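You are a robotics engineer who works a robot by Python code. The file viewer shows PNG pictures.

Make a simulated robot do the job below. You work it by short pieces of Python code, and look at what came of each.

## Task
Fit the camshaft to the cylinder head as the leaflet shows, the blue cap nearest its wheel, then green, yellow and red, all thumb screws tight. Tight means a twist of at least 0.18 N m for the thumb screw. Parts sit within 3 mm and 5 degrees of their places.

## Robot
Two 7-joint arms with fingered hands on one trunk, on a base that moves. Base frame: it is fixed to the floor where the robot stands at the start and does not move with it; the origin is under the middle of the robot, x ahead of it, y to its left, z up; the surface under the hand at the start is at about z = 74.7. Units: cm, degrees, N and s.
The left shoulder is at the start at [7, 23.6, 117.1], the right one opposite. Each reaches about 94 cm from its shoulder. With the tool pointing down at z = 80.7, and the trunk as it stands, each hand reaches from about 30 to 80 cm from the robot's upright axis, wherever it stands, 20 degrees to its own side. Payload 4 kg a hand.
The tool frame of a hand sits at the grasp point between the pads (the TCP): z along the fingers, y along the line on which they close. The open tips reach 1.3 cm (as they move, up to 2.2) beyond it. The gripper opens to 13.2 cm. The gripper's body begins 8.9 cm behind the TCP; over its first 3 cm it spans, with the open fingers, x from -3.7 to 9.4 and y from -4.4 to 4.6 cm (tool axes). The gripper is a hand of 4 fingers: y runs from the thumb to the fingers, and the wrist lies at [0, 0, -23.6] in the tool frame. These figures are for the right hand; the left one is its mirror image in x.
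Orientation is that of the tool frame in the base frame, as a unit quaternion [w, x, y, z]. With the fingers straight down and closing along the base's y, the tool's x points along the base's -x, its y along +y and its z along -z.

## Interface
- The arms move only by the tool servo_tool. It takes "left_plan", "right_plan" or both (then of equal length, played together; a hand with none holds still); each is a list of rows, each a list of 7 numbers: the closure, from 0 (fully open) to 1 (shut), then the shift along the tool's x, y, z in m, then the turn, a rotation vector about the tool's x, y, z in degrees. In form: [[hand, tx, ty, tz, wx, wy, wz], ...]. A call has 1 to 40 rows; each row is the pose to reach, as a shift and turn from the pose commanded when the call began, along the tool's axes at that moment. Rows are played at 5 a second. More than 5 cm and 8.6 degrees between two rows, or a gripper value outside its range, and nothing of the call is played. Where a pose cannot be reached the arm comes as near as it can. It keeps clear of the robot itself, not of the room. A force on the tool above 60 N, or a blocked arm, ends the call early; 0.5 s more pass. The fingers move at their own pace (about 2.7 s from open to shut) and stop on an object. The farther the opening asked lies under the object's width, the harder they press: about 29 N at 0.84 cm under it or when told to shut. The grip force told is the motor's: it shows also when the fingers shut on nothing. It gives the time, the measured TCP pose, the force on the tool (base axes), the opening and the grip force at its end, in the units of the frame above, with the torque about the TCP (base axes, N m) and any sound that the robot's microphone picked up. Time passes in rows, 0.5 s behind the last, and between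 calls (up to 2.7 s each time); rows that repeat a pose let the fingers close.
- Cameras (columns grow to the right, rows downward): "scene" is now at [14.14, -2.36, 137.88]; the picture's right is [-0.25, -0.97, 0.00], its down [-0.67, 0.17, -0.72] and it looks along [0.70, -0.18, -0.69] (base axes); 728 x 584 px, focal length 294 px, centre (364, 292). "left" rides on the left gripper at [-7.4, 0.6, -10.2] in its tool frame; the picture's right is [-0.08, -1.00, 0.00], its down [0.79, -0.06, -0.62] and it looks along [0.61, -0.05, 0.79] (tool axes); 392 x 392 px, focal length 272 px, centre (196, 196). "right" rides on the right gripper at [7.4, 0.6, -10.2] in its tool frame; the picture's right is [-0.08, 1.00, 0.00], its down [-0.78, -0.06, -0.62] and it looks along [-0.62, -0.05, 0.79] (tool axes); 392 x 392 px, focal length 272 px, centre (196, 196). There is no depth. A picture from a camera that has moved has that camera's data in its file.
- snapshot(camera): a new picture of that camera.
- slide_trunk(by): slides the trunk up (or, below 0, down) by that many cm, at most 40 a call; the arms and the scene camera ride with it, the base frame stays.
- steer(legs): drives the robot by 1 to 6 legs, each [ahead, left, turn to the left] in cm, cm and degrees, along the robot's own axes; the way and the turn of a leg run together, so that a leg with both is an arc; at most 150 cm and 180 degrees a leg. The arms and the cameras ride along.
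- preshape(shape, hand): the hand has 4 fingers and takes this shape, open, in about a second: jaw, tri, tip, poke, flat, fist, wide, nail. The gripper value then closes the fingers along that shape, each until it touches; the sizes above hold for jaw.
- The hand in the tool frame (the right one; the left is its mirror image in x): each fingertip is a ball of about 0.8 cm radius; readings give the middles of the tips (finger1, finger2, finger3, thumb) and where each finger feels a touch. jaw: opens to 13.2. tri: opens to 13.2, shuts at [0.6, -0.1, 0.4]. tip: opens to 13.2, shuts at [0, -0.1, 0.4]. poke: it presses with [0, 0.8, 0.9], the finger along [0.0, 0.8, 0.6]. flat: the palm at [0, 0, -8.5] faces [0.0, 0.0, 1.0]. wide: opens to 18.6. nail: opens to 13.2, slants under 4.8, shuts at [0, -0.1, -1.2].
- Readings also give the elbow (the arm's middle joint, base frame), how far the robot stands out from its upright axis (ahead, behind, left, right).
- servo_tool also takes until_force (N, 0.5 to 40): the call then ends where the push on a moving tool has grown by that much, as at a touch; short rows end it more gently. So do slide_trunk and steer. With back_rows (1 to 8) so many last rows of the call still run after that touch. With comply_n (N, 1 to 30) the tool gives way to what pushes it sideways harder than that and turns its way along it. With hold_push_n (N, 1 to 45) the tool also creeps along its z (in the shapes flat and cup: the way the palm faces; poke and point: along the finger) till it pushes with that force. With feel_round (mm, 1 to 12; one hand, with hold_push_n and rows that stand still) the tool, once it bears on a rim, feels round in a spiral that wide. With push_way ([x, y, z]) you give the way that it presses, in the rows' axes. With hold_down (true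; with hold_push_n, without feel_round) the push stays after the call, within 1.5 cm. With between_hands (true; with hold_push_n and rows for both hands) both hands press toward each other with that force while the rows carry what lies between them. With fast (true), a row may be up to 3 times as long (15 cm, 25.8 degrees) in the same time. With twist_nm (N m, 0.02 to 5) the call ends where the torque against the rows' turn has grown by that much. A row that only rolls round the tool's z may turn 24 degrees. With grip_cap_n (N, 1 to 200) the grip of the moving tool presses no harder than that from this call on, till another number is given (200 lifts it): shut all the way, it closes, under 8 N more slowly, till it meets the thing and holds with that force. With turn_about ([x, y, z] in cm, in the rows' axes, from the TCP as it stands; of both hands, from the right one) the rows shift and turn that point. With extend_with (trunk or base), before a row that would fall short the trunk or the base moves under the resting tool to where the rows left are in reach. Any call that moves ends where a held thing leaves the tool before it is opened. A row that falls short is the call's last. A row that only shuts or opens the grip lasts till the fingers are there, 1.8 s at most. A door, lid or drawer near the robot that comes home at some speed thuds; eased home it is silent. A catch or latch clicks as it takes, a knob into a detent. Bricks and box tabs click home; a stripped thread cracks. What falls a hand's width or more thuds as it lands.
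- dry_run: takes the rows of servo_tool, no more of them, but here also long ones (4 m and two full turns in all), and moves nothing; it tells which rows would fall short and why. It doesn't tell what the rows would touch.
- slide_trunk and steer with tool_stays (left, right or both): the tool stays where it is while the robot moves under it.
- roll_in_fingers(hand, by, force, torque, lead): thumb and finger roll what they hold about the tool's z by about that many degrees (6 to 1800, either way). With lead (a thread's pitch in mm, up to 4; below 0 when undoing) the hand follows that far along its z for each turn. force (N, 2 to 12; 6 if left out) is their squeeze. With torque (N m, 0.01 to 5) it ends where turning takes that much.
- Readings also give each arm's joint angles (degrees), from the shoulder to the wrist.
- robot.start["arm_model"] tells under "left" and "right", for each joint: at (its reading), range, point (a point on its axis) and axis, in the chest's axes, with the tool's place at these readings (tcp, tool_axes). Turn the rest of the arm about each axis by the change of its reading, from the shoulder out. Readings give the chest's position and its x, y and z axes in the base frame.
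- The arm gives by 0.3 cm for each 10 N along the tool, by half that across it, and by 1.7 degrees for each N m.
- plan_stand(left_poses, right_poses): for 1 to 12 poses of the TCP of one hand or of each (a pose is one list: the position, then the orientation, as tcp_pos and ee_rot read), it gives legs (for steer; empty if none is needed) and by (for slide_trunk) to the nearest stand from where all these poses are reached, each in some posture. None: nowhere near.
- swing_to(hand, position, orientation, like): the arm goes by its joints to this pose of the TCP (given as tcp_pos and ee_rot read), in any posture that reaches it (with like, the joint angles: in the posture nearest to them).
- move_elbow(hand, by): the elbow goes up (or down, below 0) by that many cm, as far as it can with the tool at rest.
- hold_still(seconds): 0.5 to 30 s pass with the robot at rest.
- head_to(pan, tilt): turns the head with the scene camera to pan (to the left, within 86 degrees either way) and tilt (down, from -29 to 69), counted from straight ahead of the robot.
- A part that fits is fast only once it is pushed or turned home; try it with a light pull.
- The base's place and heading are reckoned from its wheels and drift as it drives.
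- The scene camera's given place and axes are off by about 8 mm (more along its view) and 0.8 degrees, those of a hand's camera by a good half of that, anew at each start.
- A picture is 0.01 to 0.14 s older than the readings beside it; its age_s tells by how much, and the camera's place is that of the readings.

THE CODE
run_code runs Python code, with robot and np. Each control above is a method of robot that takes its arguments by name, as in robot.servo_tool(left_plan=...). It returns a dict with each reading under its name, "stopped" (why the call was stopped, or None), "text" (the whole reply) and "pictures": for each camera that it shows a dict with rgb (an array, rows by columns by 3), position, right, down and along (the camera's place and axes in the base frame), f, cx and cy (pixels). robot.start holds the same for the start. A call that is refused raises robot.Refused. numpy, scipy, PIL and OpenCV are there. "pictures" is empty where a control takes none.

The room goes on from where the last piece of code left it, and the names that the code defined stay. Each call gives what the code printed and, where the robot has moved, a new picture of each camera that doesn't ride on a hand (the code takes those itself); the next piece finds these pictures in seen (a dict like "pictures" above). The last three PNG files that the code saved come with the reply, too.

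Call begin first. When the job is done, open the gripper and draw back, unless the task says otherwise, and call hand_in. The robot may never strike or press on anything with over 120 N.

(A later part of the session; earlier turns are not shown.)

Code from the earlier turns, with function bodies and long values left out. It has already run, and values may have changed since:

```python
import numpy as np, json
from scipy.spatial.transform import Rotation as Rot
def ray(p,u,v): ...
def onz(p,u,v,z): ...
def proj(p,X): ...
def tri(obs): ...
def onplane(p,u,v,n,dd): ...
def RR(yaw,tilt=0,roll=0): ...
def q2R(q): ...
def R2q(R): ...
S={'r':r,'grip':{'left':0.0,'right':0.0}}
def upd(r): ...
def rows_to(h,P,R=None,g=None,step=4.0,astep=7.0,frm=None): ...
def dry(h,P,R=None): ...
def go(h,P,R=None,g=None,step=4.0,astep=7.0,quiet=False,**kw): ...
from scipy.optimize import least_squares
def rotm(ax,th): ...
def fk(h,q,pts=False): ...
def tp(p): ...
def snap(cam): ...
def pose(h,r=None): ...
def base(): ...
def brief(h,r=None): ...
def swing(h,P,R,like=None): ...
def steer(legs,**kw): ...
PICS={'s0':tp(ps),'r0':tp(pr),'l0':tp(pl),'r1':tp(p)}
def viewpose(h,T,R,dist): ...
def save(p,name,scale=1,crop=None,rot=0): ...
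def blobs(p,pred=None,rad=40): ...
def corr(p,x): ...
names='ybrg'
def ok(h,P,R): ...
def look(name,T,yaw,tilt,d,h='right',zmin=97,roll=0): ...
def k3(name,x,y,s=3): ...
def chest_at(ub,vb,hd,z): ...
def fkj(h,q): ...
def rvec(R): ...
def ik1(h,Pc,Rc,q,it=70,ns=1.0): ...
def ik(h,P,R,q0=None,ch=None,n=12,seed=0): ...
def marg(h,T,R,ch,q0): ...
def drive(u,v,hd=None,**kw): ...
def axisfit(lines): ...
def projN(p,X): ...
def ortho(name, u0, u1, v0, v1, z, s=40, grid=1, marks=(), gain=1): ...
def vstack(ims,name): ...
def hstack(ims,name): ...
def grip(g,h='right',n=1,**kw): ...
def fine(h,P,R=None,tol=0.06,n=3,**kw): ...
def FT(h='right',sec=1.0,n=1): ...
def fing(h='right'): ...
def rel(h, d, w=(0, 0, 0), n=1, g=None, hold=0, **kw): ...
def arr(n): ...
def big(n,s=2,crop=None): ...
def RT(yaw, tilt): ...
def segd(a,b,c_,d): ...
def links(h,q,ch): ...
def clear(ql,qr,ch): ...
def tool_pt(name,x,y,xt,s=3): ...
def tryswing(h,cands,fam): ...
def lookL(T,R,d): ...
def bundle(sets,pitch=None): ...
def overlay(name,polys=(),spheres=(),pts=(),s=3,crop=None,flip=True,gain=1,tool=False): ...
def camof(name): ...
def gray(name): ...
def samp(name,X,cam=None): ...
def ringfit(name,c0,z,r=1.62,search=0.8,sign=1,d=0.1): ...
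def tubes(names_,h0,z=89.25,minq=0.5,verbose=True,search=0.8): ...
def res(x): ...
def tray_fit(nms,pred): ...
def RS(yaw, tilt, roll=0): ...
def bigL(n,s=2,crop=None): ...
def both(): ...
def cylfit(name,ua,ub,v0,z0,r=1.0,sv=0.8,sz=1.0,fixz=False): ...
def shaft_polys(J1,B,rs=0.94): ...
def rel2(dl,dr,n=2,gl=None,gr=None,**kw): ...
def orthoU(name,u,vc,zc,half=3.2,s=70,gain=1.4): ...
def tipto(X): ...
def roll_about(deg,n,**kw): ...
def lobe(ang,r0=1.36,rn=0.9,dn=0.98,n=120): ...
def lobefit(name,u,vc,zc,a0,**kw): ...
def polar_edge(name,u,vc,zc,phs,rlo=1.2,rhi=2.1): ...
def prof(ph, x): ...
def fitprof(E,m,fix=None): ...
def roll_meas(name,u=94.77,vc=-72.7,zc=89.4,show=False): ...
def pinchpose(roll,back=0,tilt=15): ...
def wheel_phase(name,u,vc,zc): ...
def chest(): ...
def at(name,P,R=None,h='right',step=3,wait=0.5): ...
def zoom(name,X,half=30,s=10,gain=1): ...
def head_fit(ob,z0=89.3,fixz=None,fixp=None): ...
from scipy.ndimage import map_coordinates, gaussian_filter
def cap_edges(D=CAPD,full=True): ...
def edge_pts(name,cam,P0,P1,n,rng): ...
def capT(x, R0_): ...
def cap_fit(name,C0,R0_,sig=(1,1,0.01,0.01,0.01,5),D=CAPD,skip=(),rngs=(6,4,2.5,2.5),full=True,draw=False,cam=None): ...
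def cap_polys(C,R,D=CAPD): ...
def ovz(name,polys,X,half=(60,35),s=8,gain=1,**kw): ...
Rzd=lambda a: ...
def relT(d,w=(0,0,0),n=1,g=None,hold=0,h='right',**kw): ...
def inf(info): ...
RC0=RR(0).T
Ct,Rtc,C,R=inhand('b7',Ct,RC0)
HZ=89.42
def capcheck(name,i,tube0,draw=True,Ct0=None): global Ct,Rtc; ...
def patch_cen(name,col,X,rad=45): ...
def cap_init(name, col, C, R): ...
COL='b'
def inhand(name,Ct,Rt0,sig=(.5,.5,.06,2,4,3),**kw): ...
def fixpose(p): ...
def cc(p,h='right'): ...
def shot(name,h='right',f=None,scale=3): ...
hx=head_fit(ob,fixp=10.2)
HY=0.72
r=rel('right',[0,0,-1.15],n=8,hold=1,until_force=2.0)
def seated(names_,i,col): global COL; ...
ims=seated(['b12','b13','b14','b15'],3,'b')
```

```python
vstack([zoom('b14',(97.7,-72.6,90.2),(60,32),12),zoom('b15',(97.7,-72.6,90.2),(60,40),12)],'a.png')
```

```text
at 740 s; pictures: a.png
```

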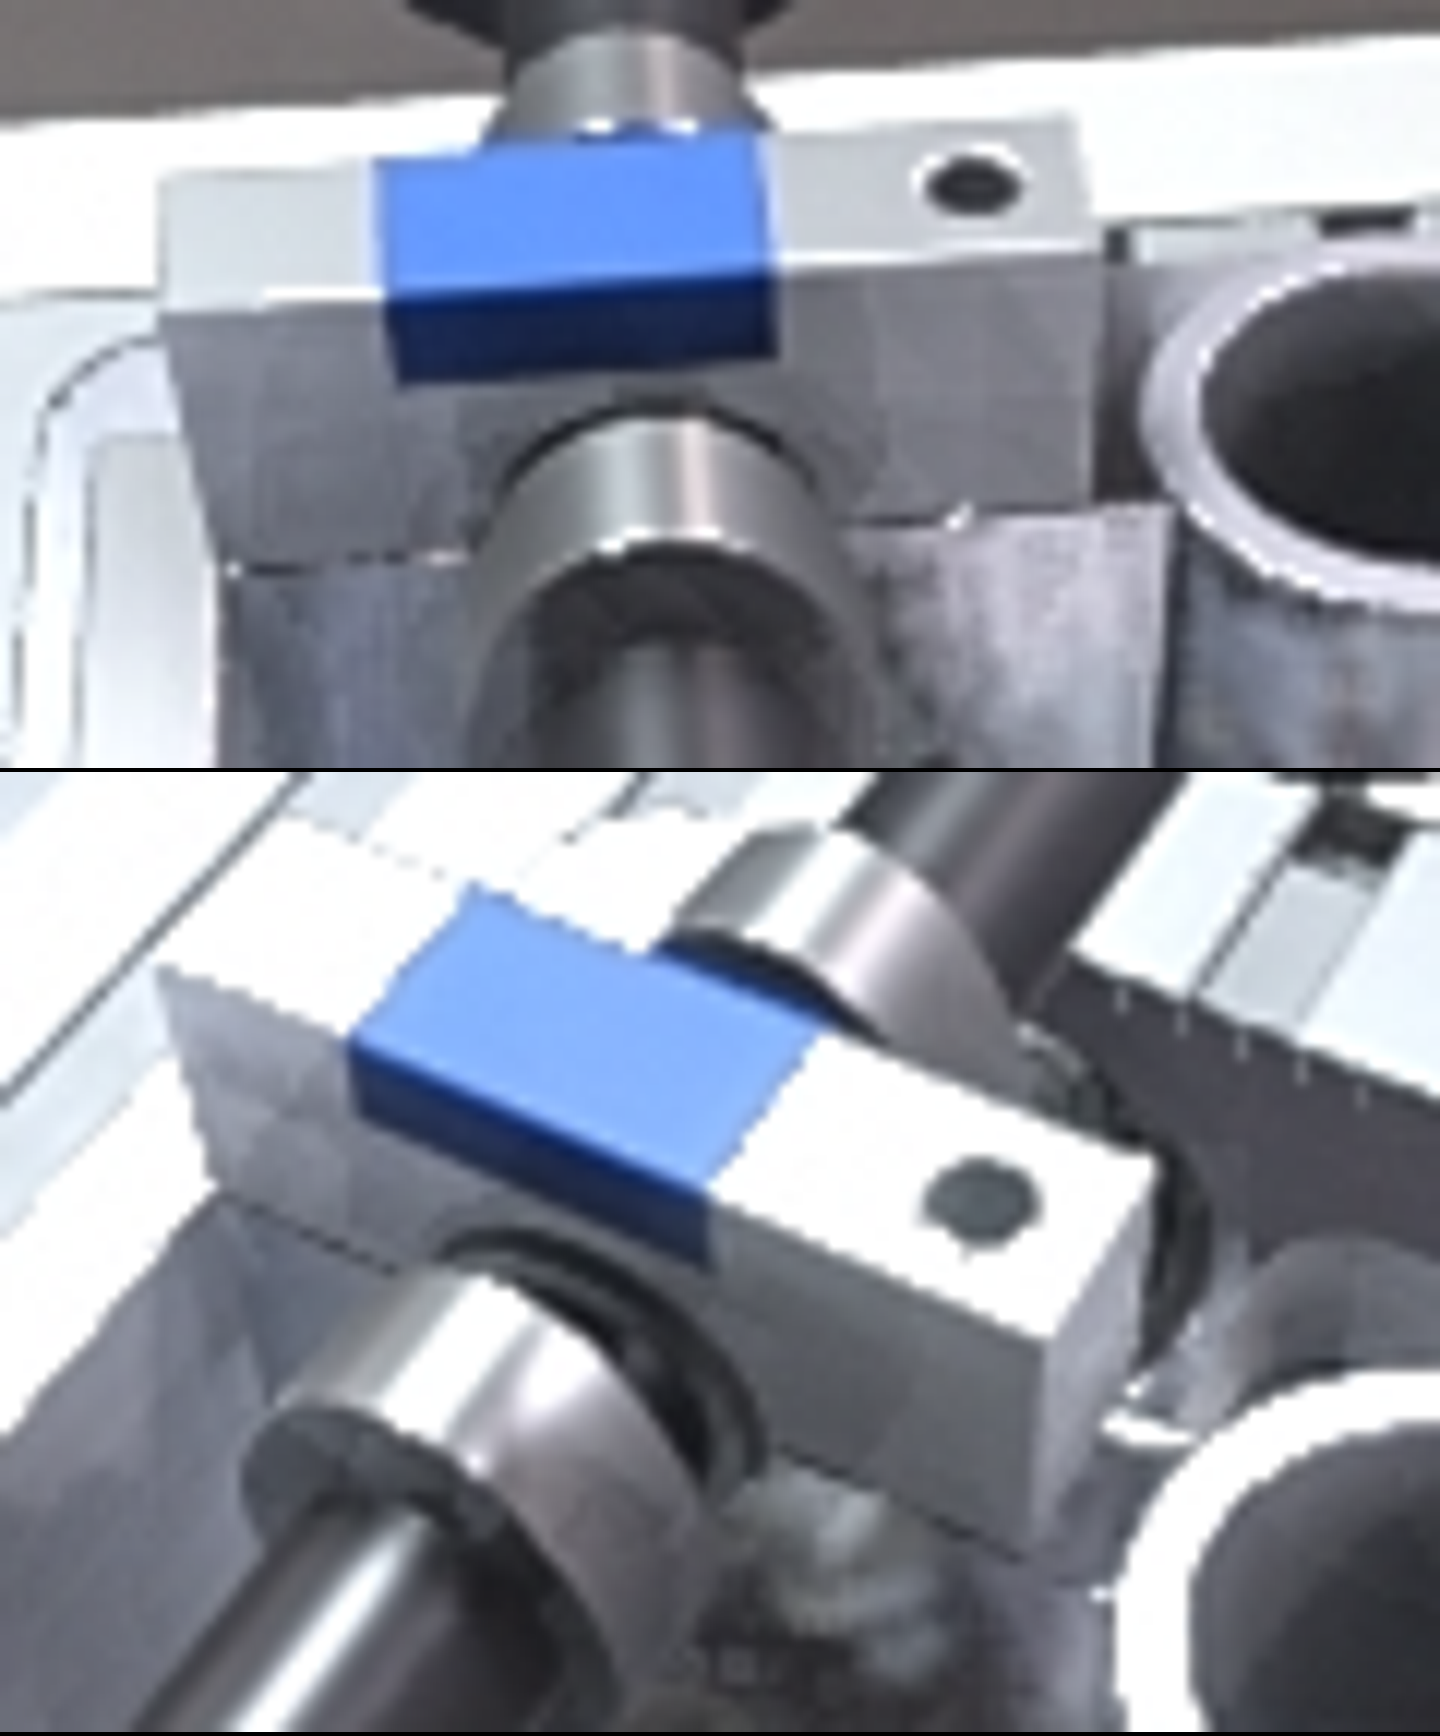

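```python
TRZ=79.05
def traypos(col):
    return np.r_[np.array([64.55,-30.66])+5.97*names.index(col)*Rzd(-1.7)[:2,0],TRZ]
def tray_meas(name,col,C0):
    shot(name); C0=cap_init(name,col,C0,Rzd(-1.7))
    C,R,x,info=cap_fit(name,C0,Rzd(-1.7),rngs=(4,3,2.5)); P,Rt=PICS[name]['pose']; Ct=Rt.T@(C-P)
    print(name,'cap',C.round(2),'yaw %.1f'%(x[5]-1.7),'in tool',Ct.round(2),'worst',max(abs(v[1]) for v in info.values()))
    return C,R,Ct
def approach(col):
    global COL; COL=col
    p,_=pose('right'); c=traypos(col)
    if p[2]<97.5: go('right',[p[0],p[1],98],None,step=3,quiet=True)
    go('right',[0.5*(c[0]+max(p[0],72)),-52,98],RR(-1),g=0.40,step=4,quiet=True)
    go('right',[c[0],c[1]+0.1,88],RR(-1.7),step=4,quiet=True)
    r=fine('right',[c[0],c[1]+0.1,81.7],RR(-1.7),n=1,until_force=4); assert not r['stopped']
    C,R,Ct=tray_meas(col+'0',col,c)
    assert np.abs(Ct[:2]).max()<0.8
    relT([Ct[0]-0.0,Ct[1]-0.05,0],n=1,hold=1)
    r=relT([0,0,Ct[2]+0.30],n=5,hold=1,until_force=3); assert not r['stopped']
    C,R,Ct=tray_meas(col+'1',col,C)
    overlay(col+'1',cap_polys(C,R),s=2).save('a.png'); return C,R,Ct
C,R,Ct=approach('g')
```

```text
right t 747.9 pos [ 82.57 -30.98  81.98] z [0.002, -0.002, -1.0] yaw -1.6 F [ 0.8 -0.6  0.6] M [-0.   -0.01  0.02] w 7.82 gf 0.1 J [115.0, 13.3, 130.7, 90.1, 43.0, 24.0, 137.6] stop None
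g0 cap [ 82.5  -31.03  79.05] yaw -2.2 in tool [0.08 0.   2.93] worst 0.56
right t 748.5 pos [ 82.49 -31.05  82.03] z [0.002, -0.002, -1.0] yaw -1.6 F [-0.8 -0.6 -0.2] M [-0.02  0.03 -0.01] w 7.82 gf 0.0 J [115.0, 13.1, 130.7, 90.5, 42.9, 23.7, 137.5] stop None
right t 750.2 pos [ 82.45 -31.26  78.62] z [0.002, -0.002, -1.0] yaw -1.6 F [0.1 0.3 0. ] M [-0.01  0.02 -0.03] w 7.82 gf 0.1 J [111.1, 14.6, 132.9, 88.5, 41.7, 21.2, 137.7] stop None
g1 cap [ 82.48 -31.1   79.05] yaw -2.2 in tool [-0.01  0.18 -0.41] worst 1.08
at 750 s; pictures: scene, a.png
```

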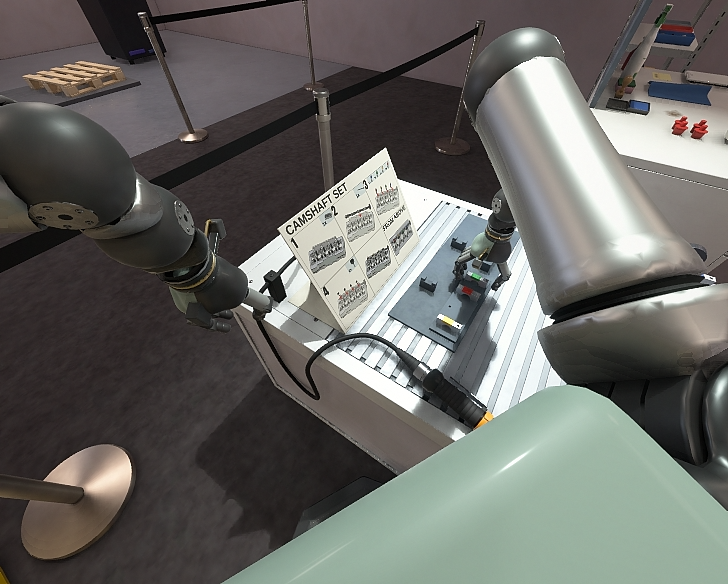

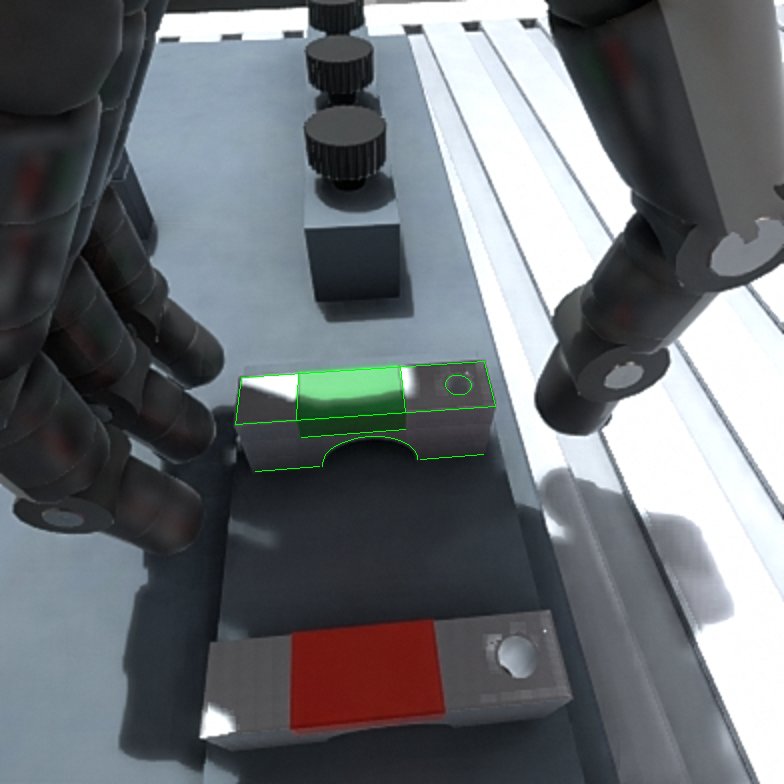

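```python
def take(col):
    global Ct,Rtc
    grip(0.635,n=5,grip_cap_n=14); brief('right'); fing(); print(FT())
    assert S['r'].get('right_touch') and S['r']['right_touch'][1] and S['r']['right_touch'][3]
    r=rel('right',[0,0,2.0],n=6,hold=1,until_force=4); assert not r['stopped']
    shot(col+'2'); Ct,Rtc,C,R=inhand(col+'2',None,RC0)
    r=rel('right',[0,0,8],n=4,until_force=6); assert not r['stopped']
def saddle(i): return np.r_[hx[:2]+10.22*i*Rzd(HY)[:2,0]+5.42*Rzd(HY)[:2,1],HZ]
def tubepos(i): return hx[:2]+10.22*i*Rzd(HY)[:2,0]
def carry(col,i):
    p,_=pose('right'); Sd=saddle(i)
    go('right',[max(p[0],74),-42,98],RR(-1),step=3,quiet=True)
    go('right',[Sd[0],Sd[1]-0.18,98],RR(HY),step=3,quiet=True)
    r=fine('right',[Sd[0],Sd[1]-0.18,94.2],RR(HY),n=1,until_force=3); assert not r['stopped']
    return capcheck(col+'3',i,tubepos(i))
take('g'); e1,e2,C,R=carry('g',2)
```

```text
right t 752.5 pos [ 82.44 -31.26  78.66] z [0.002, -0.002, -1.0] yaw -1.6 F [-0.3  0.5 -0.2] M [-0.   -0.01  0.02] w 4.95 gf 5.3 J [111.1, 14.6, 132.9, 88.6, 41.8, 21.2, 137.7] stop None
{'right_gripper_width': 4.95, 'right_grasp_force': 5.3, 'right_fingertips': [[2.32, 2.97, 0.49], [0.02, 3.69, 0.46], [-2.36, 2.89, 0.5], [-0.03, -3.5, 0.36]], 'right_touch': [None, [0.01, 3.2, 0.46], None, [0.01, -2.82, 0.42]]}
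(array([-0.3 , -0.09,  0.17]), array([ 0.01, -0.  , -0.03]))
right t 755.1 pos [ 82.36 -31.28  80.76] z [0.002, -0.002, -1.0] yaw -1.6 F [ 0.   0.5 -1.1] M [0. 0. 0.] w 4.95 gf 4.8 J [113.7, 13.6, 131.4, 90.2, 42.5, 22.6, 137.3] stop None
g2 cap in tool [-0.02  0.19 -0.51] turn [0.5 1.9 0.3] worst edge 0.34 9
right t 758.7 pos [ 82.56 -31.21  88.68] z [0.002, -0.002, -1.0] yaw -1.6 F [-0.2 -0.9 -0.7] M [-0.01  0.    0.05] w 4.95 gf 5.2 J [122.7, 10.7, 126.2, 92.9, 45.6, 29.8, 137.1] stop None
right t 766.1 pos [ 87.65 -72.24  94.19] z [-0.004, 0.0, -1.0] yaw 0.7 F [-0.  -0.2 -1. ] M [ 0.02  0.03 -0.03] w 4.95 gf 5.5 J [142.8, 49.6, 88.3, 75.3, 55.0, 40.5, 101.5] stop None
g3 cap in tool [-0.02  0.19 -0.53] turn [0.6 1.2 0.4] worst edge 0.55 9
tube [ 87.51 -77.56   1.57] 0.94 | to go: dowel [-0.17 -0.1 ] hole [-0.2 -0.1] bottom gap 3.19 3.14 cap rot [0.6 1.4 1.1]
at 766 s; pictures: scene, g3.png
```

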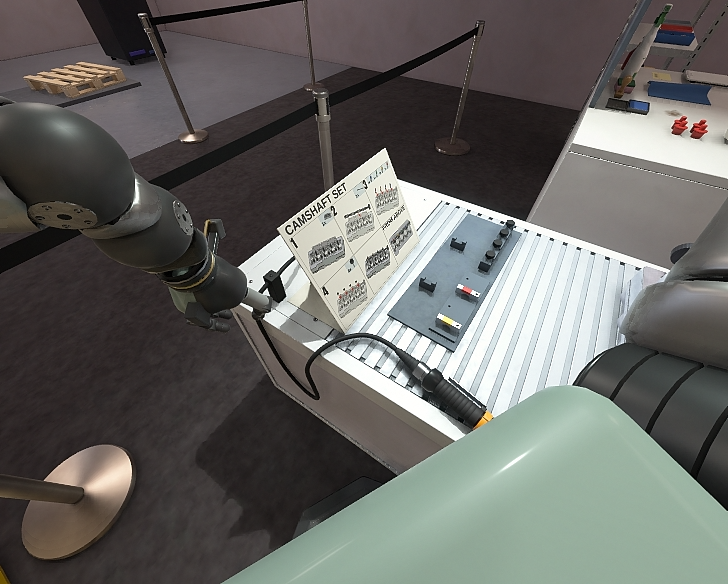

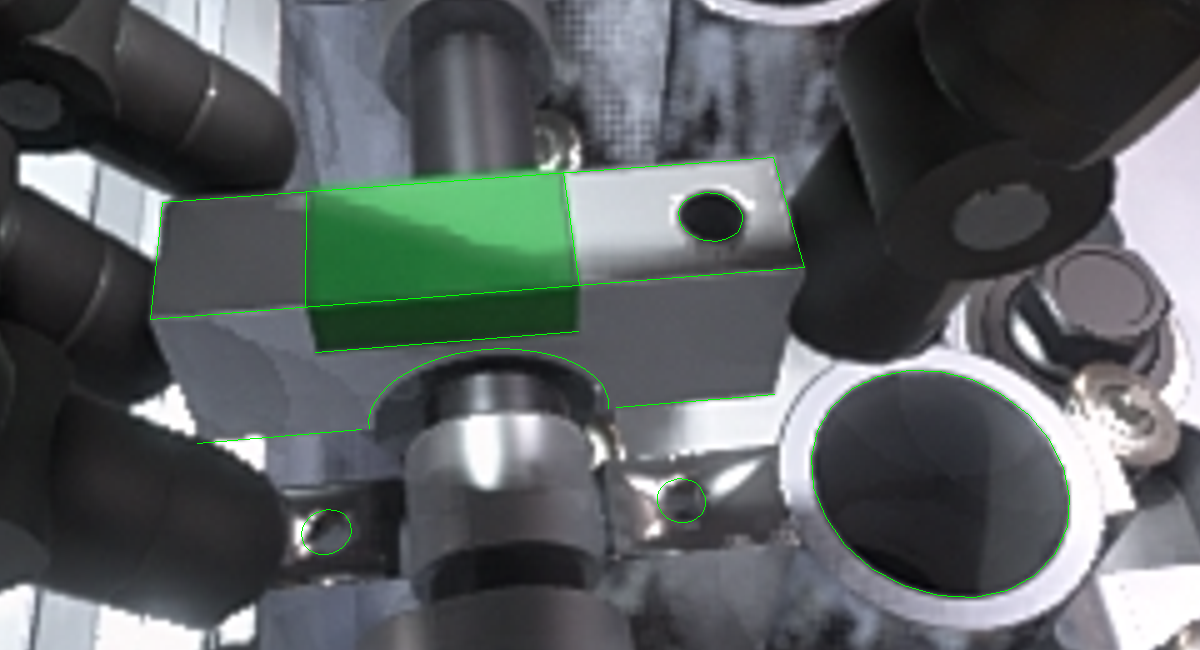

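```python
def lower1(col,i,e1,e2,C,R):
    rv=Rot.from_matrix(R).as_rotvec(degrees=True); gap=(C+R@np.array([0,0,-2.1]))[2]-HZ
    wy=-np.clip(rv[1]-0.7,-3,3); wz=np.clip(HY-rv[2],-2,2)*0.7
    e=0.5*(e1+e2)[:2]+[np.radians(wy)*1.8,0.02]
    rel('right',[e[0],e[1],0],w=(0,wy,wz),n=1,hold=1)
    r=rel('right',[0,0,-(gap-1.2)],n=5,hold=1,until_force=2.5)
    return capcheck(col+'4',i,tubepos(i))
e1,e2,C,R=lower1('g',2,e1,e2,C,R)
```

```text
right t 766.6 pos [ 87.45 -72.26  94.11] z [0.008, -0.001, -1.0] yaw 0.0 F [ 0.4 -0.1 -0.6] M [-0.02  0.    0.02] w 4.95 gf 5.0 J [142.4, 49.0, 88.1, 76.8, 54.6, 39.0, 101.1] stop None
right t 768.0 pos [ 87.39 -72.32  92.08] z [0.006, -0.001, -1.0] yaw 0.0 F [ 0.3  0.2 -0.5] M [ 0.01 -0.05 -0.05] w 4.95 gf 5.3 J [140.3, 50.2, 90.2, 77.3, 53.3, 37.1, 100.2] stop None
g4 cap in tool [-0.02  0.19 -0.54] turn [0.4 1.5 0.2] worst edge 0.59 9
tube [ 87.57 -77.56   1.6 ] 0.63 | to go: dowel [ 0.19 -0.04] hole [ 0.22 -0.03] bottom gap 1.07 1.04 cap rot [0.3 1.1 0.2]
at 768 s; pictures: scene, g4.png
```

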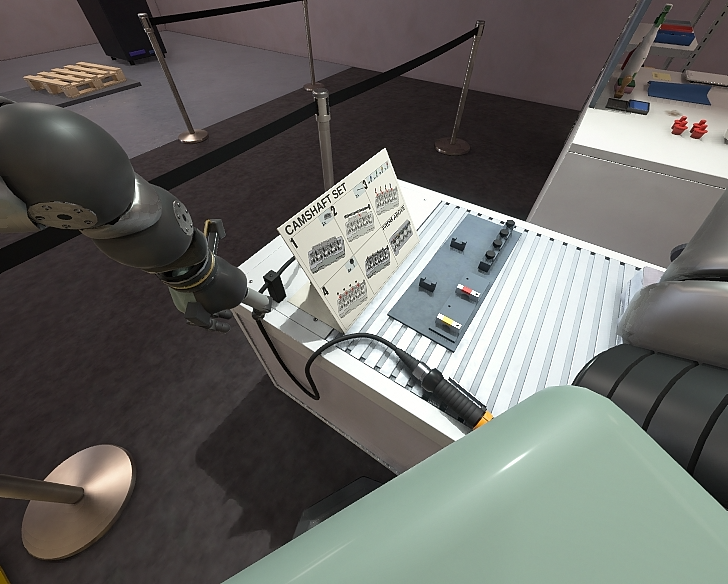

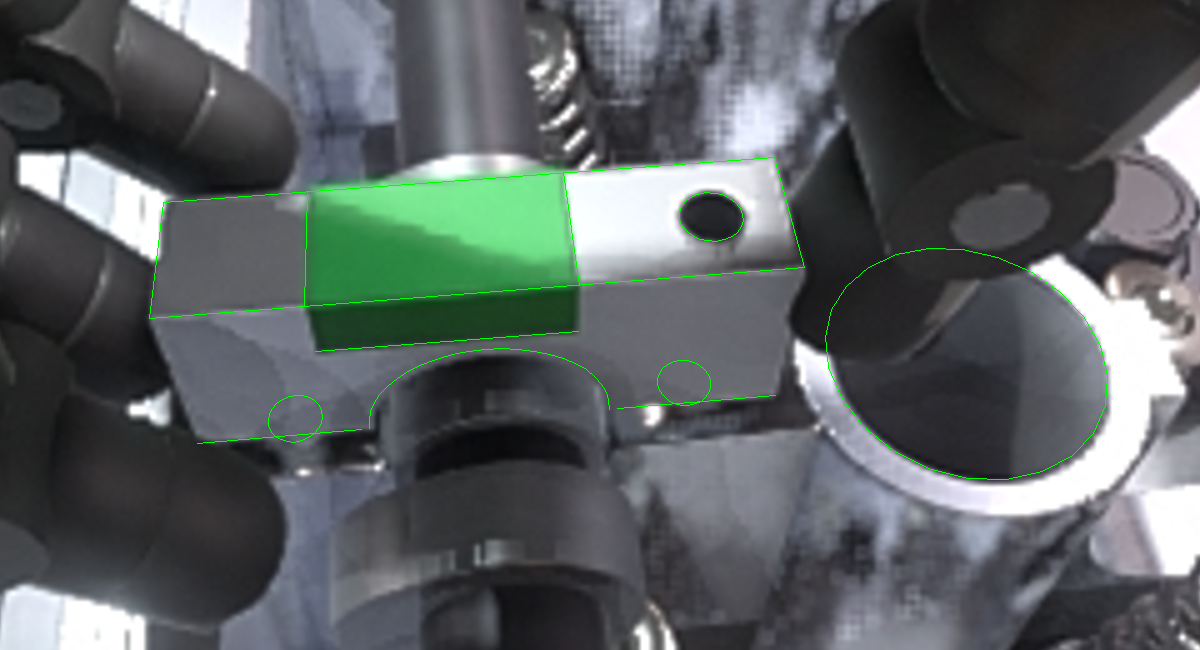

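```python
def ring_pts(name,cam,c,r=1.575,n=48,rng=3.0):
    im=PICS[name].get('_g')
    if im is None: im=PICS[name]['_g']=np.asarray(PICS[name]['rgb']).astype(float).mean(2)
    out=[]; ss=np.arange(-rng,rng+.01,0.25)
    for t in np.linspace(0,2*np.pi,n,endpoint=False):
        e=np.array([np.cos(t),np.sin(t),0]); a=proj(cam,c+r*e); tg=proj(cam,c+r*np.array([np.cos(t+.01),np.sin(t+.01),0]))-a; tg/=np.linalg.norm(tg); nr=np.array([-tg[1],tg[0]])
        if (proj(cam,c+(r+.05)*e)-a)@nr<0: nr=-nr
        if not(5<a[0]<387 and 5<a[1]<387): continue
        xy=a+ss[:,None]*nr; pr=map_coordinates(im,[xy[:,1]-.5,xy[:,0]-.5],order=1)
        g=pr[6:]-pr[:-6]; sg=ss[3:-3]; i=np.argmax(g)
        if g[i]<45 or i==0 or i==len(g)-1: continue
        j0,j1=max(0,i-4),min(len(g),i+5); ww=np.clip(g[j0:j1]-0.6*g[i],0,None)
        out.append((e,a+nr*(ww@sg[j0:j1])/ww.sum(),nr))
    return out
HPp=10.22
def headloc(name,i0,sz=0.07,verbose=True):
    # offset d of the head against its model place, in this picture's frame
    cam=camof(name); tp=lambda i:np.r_[hx[:2]+HPp*i*Rzd(HY)[:2,0],HZ]
    t,q=ringfit(name,tp(i0)[:2],HZ,search=0.5); d=np.r_[t[:2]-tp(i0)[:2],0,0]
    for rng in (4,2.5,2.5):
        ms=[(i,)+m for i in range(4) for m in ring_pts(name,cam,tp(i)+d[:3],rng=rng) if i>=i0-1 and i<=i0+2]
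        cnt=[sum(m[0]==i for m in ms) for i in range(4)]; ms=[m for m in ms if cnt[m[0]]>=14]
        f=lambda x:np.r_[[((proj(cam,tp(i)+x[:3]+1.575*e)-uv)@nr+x[3])/0.4 for i,e,uv,nr in ms],x[2]/sz*3,x[3]/0.3*3]
        o=least_squares(f,d,loss='soft_l1'); d=o.x
    if verbose: print(name,'head offset',d.round(2),cnt,'rms %.2f'%(0.4*np.sqrt(np.median(o.fun**2))))
    return d[:3]
for nm,i in [('p3',2),('p4',1),('p5',0),('g3',2),('g4',2),('b14',3),('b7',3),('b9',3),('b11',3)]: headloc(nm,i)
```

```text
p3 head offset [ 0.   -0.03  0.14 -0.09] [0, 3, 48, 48] rms 0.11
p4 head offset [-0.05 -0.01  0.   -0.03] [1, 48, 48, 48] rms 0.13
p5 head offset [-0.06  0.01  0.03  0.  ] [48, 48, 48, 0] rms 0.12
g3 head offset [-0.13  0.16  0.01  0.02] [0, 0, 48, 48] rms 0.14
g4 head offset [-0.11  0.11 -0.02 -0.11] [0, 0, 32, 48] rms 0.17
b14 head offset [-0.14  0.05  0.04  0.05] [0, 0, 48, 48] rms 0.17
b7 head offset [0.04 0.14 0.01 0.13] [0, 0, 0, 48] rms 0.13
b9 head offset [-0.1  0.2 -0.  -0. ] [0, 0, 0, 35] rms 0.08
b11 head offset [-0.15  0.16 -0.   -0.01] [0, 0, 0, 29] rms 0.09
at 768 s; pictures: none, as the robot has not moved
```

```python
def capcheck(name,i,tube0=None,draw=True,new=True):
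    global Ct,Rtc
    if new: shot(name)
    Ct,Rtc,C,R=inhand(name,None,RC0)
    d=headloc(name,i); ev=Rzd(HY)[:,1]; Sd=saddle(i)+d
    dow=C+R@np.array([0,2.18,-2.1-0.4]); hol=C+R@np.array([0,-2.18,-2.1])
    e1=Sd+2.18*ev-dow; e2=Sd-2.18*ev-hol; S['gap']=(C+R@np.array([0,0,-2.1]))[2]-Sd[2]
    print('   to go: dowel',e1[:2].round(2),'hole',e2[:2].round(2),'gap %.2f'%S['gap'],'cap rot',Rot.from_matrix(R).as_rotvec(degrees=True).round(1))
    if draw:
        th=np.linspace(0,2*np.pi,25); cir=lambda c,r_:[c+r_*np.array([np.cos(a),np.sin(a),0]) for a in th]
        ovz(name,cap_polys(C,R)+[cir(Sd+2.18*ev,.3),cir(Sd-2.18*ev,.3),cir(Sd-5.42*ev,1.575)],C-[0,1.2,1.7],(120,65),5).save('chk.png')
    return e1,e2,C,R
COL='b'; CZ=-0.3
for nm in ['b7','b9','b10','b11']: capcheck(nm,3,draw=False,new=False)
COL='g'; CZ=-0.5
for nm in ['g3','g4']: e1,e2,C,R=capcheck(nm,2,draw=False,new=False)
rel('right',[e1[0]-0.02,e1[1]+0.03,0],w=(0,0,0.4),n=1,hold=1)
e1,e2,C,R=capcheck('g5',2)
```

```text
b7 cap in tool [-0.02  0.18 -0.31] turn [0.3 1.1 0. ] worst edge 0.41 9
b7 head offset [0.04 0.14 0.01 0.13] [0, 0, 0, 48] rms 0.13
   to go: dowel [ 0.01 -0.26] hole [-0.01 -0.25] gap 3.20 cap rot [0.2 0.9 0.9]
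b9 cap in tool [-0.    0.19 -0.34] turn [-0.5  2.2 -0. ] worst edge 0.44 9
b9 head offset [-0.1  0.2 -0.  -0. ] [0, 0, 0, 35] rms 0.08
   to go: dowel [0.05 0.1 ] hole [0.02 0.1 ] gap 1.01 cap rot [-0.5  2.1  0.8]
b10 cap in tool [-0.02  0.18 -0.33] turn [0.2 1.8 0.3] worst edge 1.16 9
b10 head offset [-0.09  0.11  0.    0.02] [0, 0, 0, 29] rms 0.09
   to go: dowel [ 0.08 -0.08] hole [ 0.04 -0.08] gap 0.26 cap rot [0.5 0.3 1.2]
b11 cap in tool [ 0.01  0.17 -0.41] turn [-0.2  2.4 -0.2] worst edge 0.94 9
b11 head offset [-0.15  0.16 -0.   -0.01] [0, 0, 0, 29] rms 0.09
   to go: dowel [ 0.1  -0.03] hole [ 0.09 -0.03] gap 0.23 cap rot [0.1 0.9 0.7]
g3 cap in tool [-0.01  0.19 -0.55] turn [0.4 1.1 0.3] worst edge 0.51 9
g3 head offset [-0.13  0.16  0.01  0.02] [0, 0, 48, 48] rms 0.14
   to go: dowel [-0.17 -0.1 ] hole [-0.2 -0.1] gap 3.18 cap rot [0.4 1.3 0.9]
g4 cap in tool [-0.01  0.19 -0.55] turn [0.4 1.5 0.2] worst edge 0.57 9
g4 head offset [-0.11  0.11 -0.02 -0.11] [0, 0, 32, 48] rms 0.17
   to go: dowel [ 0.14 -0.09] hole [ 0.17 -0.09] gap 1.08 cap rot [0.3 1.1 0.2]
right t 768.5 pos [ 87.49 -72.49  92.08] z [0.01, 0.003, -1.0] yaw 0.6 F [0.8 0.9 0.1] M [ 0.01 -0.03  0.  ] w 4.95 gf 4.9 J [140.7, 50.5, 90.0, 76.9, 53.5, 37.0, 99.9] stop None
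g5 cap in tool [-0.02  0.19 -0.55] turn [0.4 1.2 0.2] worst edge 0.52 9
g5 head offset [-0.11  0.03  0.01 -0.08] [0, 0, 34, 48] rms 0.14
   to go: dowel [-0.01 -0.04] hole [-0.02 -0.04] gap 1.13 cap rot [0.5 0.6 0.8]
at 769 s; pictures: scene, chk.png
```

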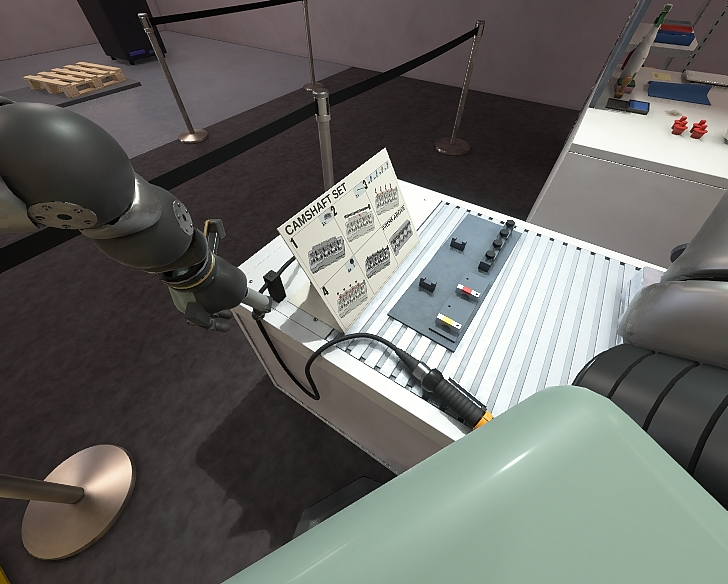

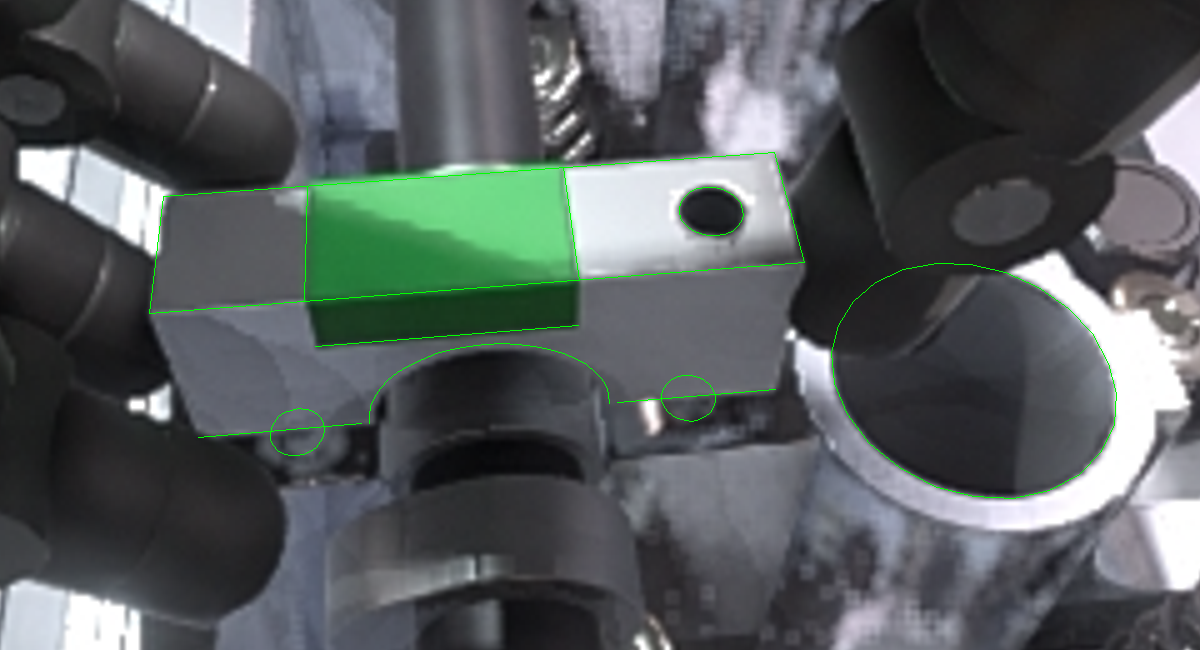

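```python
def seat(col,i,e1,e2):
    e=0.5*(e1+e2)[:2]-[0.06,-0.03]
    if np.abs(e).max()>0.03: rel('right',[e[0],e[1],0],n=1,hold=1)
    r=rel('right',[0,0,-(S['gap']+0.15)],n=9,hold=1,until_force=2.5); print(FT())
    rel('right',[0,0,-0.1],n=1,hold=2); print(FT())
    return capcheck(col+'6',i)
e1,e2,C,R=seat('g',2,e1,e2)
```

```text
right t 769.0 pos [ 87.39 -72.32  92.06] z [0.012, 0.003, -1.0] yaw 0.6 F [ 0.4 -0.6 -0.7] M [-0.05  0.02  0.02] w 4.95 gf 5.4 J [140.6, 50.4, 90.0, 77.1, 53.5, 36.8, 99.7] stop None
right t 771.1 pos [ 87.23 -72.34  91.16] z [0.012, 0.003, -1.0] yaw 0.6 F [-0.2 -0.8  0.6] M [-0.02  0.01  0.04] w 4.98 gf 5.5 J [139.6, 50.9, 91.0, 77.5, 52.8, 35.9, 99.3] stop stopped in row 8 (right hand): the force on the tool changed by as much as was asked; the commanded pose now lies on the row's line, as far along as the tool got
(array([-0.1 , -1.73,  1.15]), array([-0.01, -0.02, -0.01]))
right t 772.8 pos [ 87.23 -72.33  91.16] z [0.012, 0.003, -1.0] yaw 0.6 F [ 0.3 -2.5  0.9] M [-0.01  0.    0.01] w 4.98 gf 6.1 J [139.6, 50.9, 91.0, 77.5, 52.8, 35.9, 99.3] stop None
(array([-0.08, -1.75,  1.19]), array([-0.01, -0.03,  0.02]))
g6 cap in tool [-0.01  0.14 -0.57] turn [0.7 1.6 0.6] worst edge 0.74 9
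g6 head offset [-0.22  0.1   0.05 -0.1 ] [0, 0, 26, 48] rms 0.16
   to go: dowel [ 0.16 -0.06] hole [ 0.12 -0.05] gap 0.21 cap rot [0.9 0.8 1.2]
at 774 s; pictures: scene, chk.png
```

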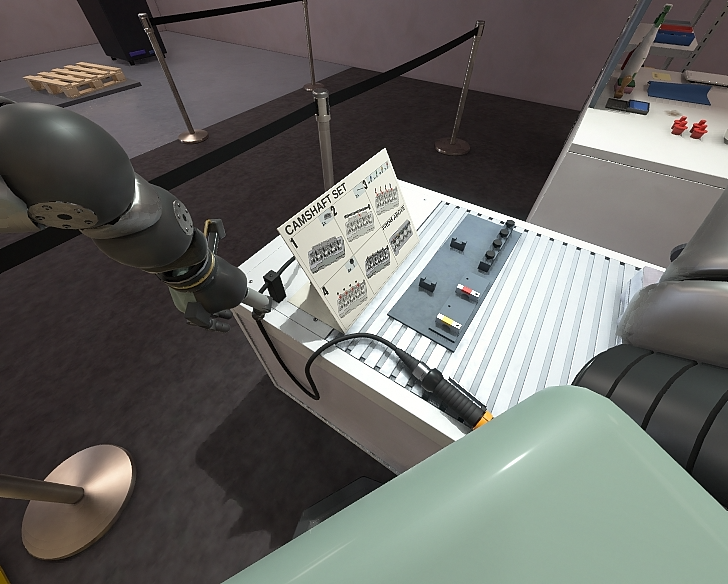

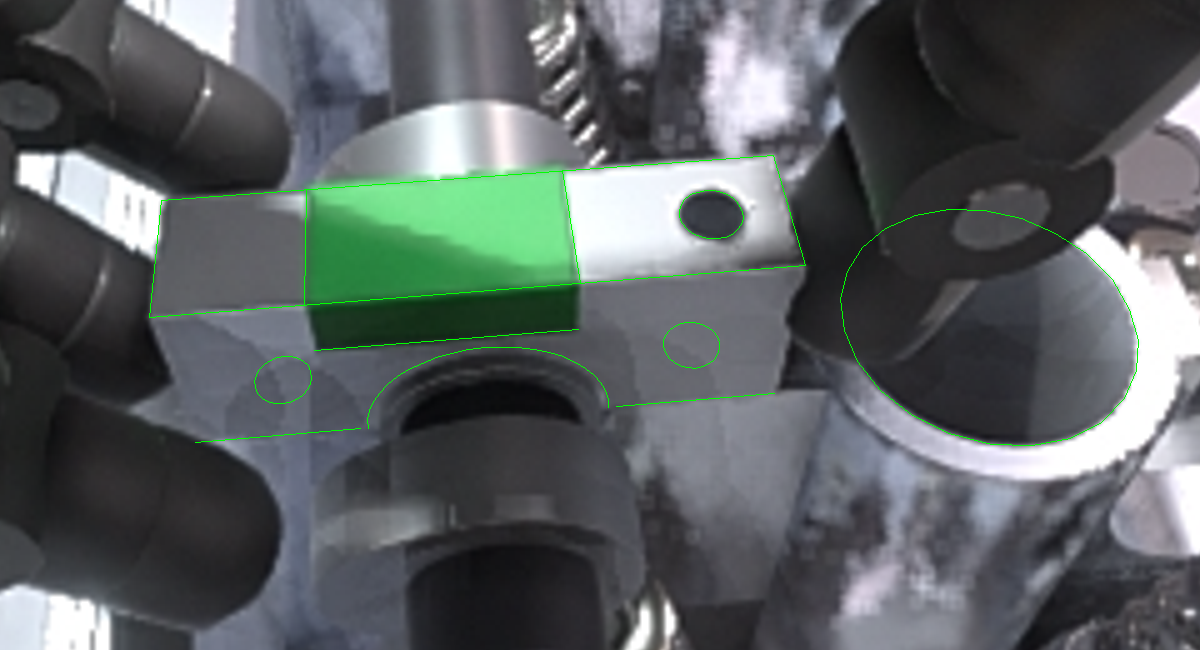

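```python
def release(col,i):
    grip(0.44,n=3); print(FT())
    r=rel('right',[0,0,4],n=4,hold=1,until_force=3); shot(col+'7')
    Sd=saddle(i); at(col+'8',[Sd[0]-8.5,Sd[1]-0.5,95.0]) if i>0 else at(col+'8',[Sd[0]-4,Sd[1]-0.5,95.0])
    for nm in (col+'7',col+'8'):
        d=headloc(nm,i); S2=Sd+d; C0=cap_init(nm,col,S2+[0,0,2.2],Rzd(HY))
        C,R,x,info=cap_fit(nm,C0,Rzd(HY),sig=(1,1,.001,.001,.001,6),rngs=(4,3,2.5)); print('   cap-saddle',(C-S2).round(2),'yaw %.1f'%x[5])
    vstack([zoom(col+'7',Sd+[0,-.8,1],(75,38),9),zoom(col+'8',Sd+[0,-.8,1],(62,35),11)],'a.png')
release('g',2)
```

```text
(array([-0.03, -0.11,  0.04]), array([ 0.01,  0.03, -0.02]))
right t 778.6 pos [ 87.04 -72.37  95.51] z [0.012, 0.003, -1.0] yaw 0.6 F [-0.3 -0.8 -0.4] M [0.   0.02 0.03] w 7.45 gf 0.1 J [143.7, 47.9, 86.7, 77.4, 55.5, 39.5, 100.6] stop None
g8 [ 79.41 -72.73  94.57] [139.0, 41.6, 82.1, 96.0, 56.9, 30.9, 91.0]
g7 head offset [-0.24  0.02  0.16  0.  ] [0, 0, 48, 48] rms 0.13
   cap-saddle [-0.03  0.02  2.2 ] yaw -0.3
g8 head offset [-0.02  0.1  -0.05 -0.  ] [0, 45, 48, 48] rms 0.19
   cap-saddle [-0.05  0.02  2.2 ] yaw -0.8
at 780 s; pictures: scene, a.png
```

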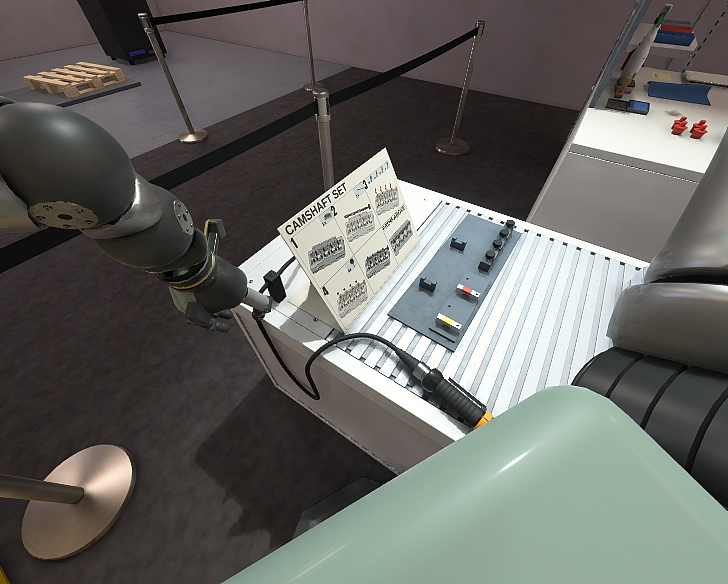

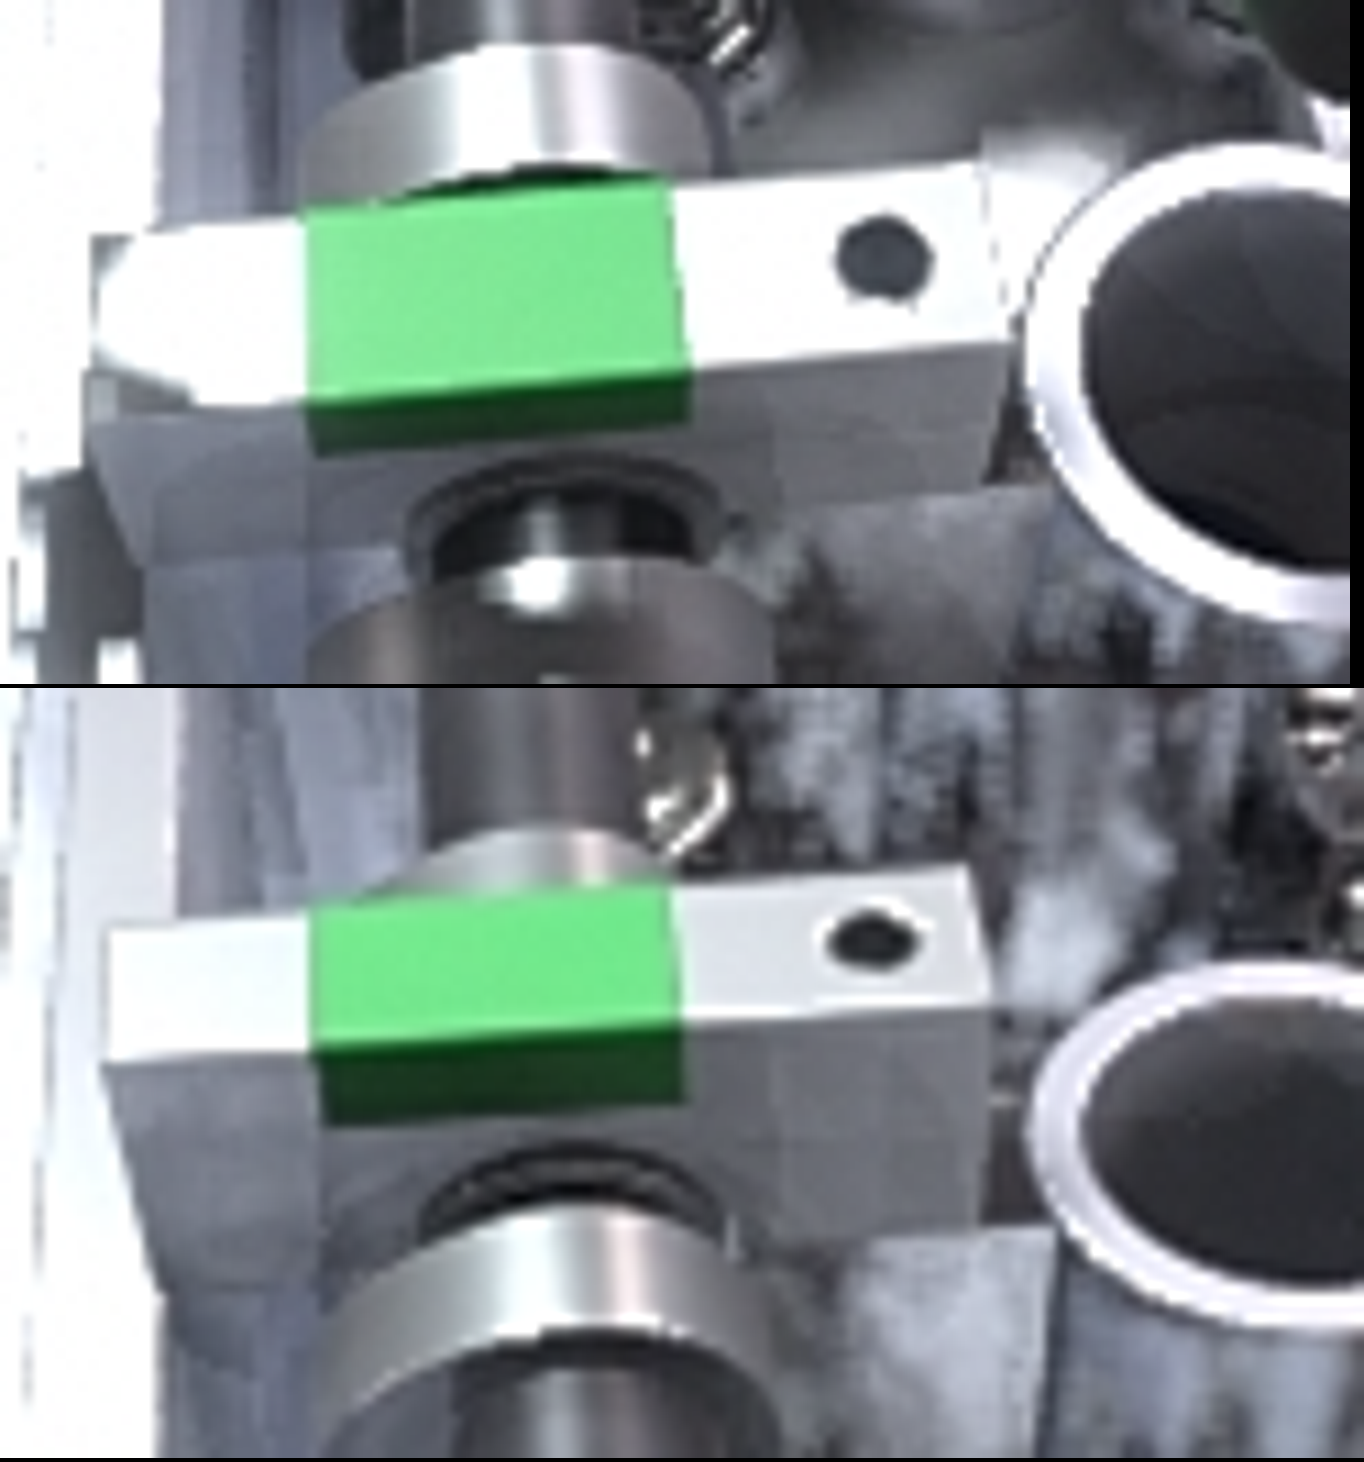

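```python
CZ=-0.35
C,R,Ct=approach('y')
```

```text
right t 788.3 pos [ 64.47 -30.48  82.17] z [0.0, 0.002, -1.0] yaw -1.9 F [0.1 0.5 0.9] M [-0.02 -0.01  0.01] w 7.82 gf 0.1 J [114.0, -14.4, 126.4, 123.8, 52.9, 3.8, 139.4] stop None
y0 cap [ 64.47 -30.57  79.05] yaw -1.7 in tool [ 0.05 -0.09  3.08] worst 0.72
right t 788.8 pos [ 64.59 -30.66  82.06] z [0.002, 0.002, -1.0] yaw -1.9 F [ 0.2  0.6 -0.8] M [0.02 0.01 0.02] w 7.82 gf 0.2 J [114.0, -14.3, 126.3, 124.0, 52.9, 3.7, 139.2] stop None
right t 790.6 pos [ 64.53 -30.67  78.83] z [0.0, 0.002, -1.0] yaw -1.9 F [-0.4  0.1 -0.8] M [0.   0.02 0.  ] w 7.82 gf 0.0 J [109.6, -13.0, 128.6, 121.7, 51.6, -0.3, 140.5] stop None
y1 cap [ 64.53 -30.62  79.05] yaw -2.0 in tool [-0.03  0.07 -0.26] worst 0.96
at 791 s; pictures: scene, a.png
```

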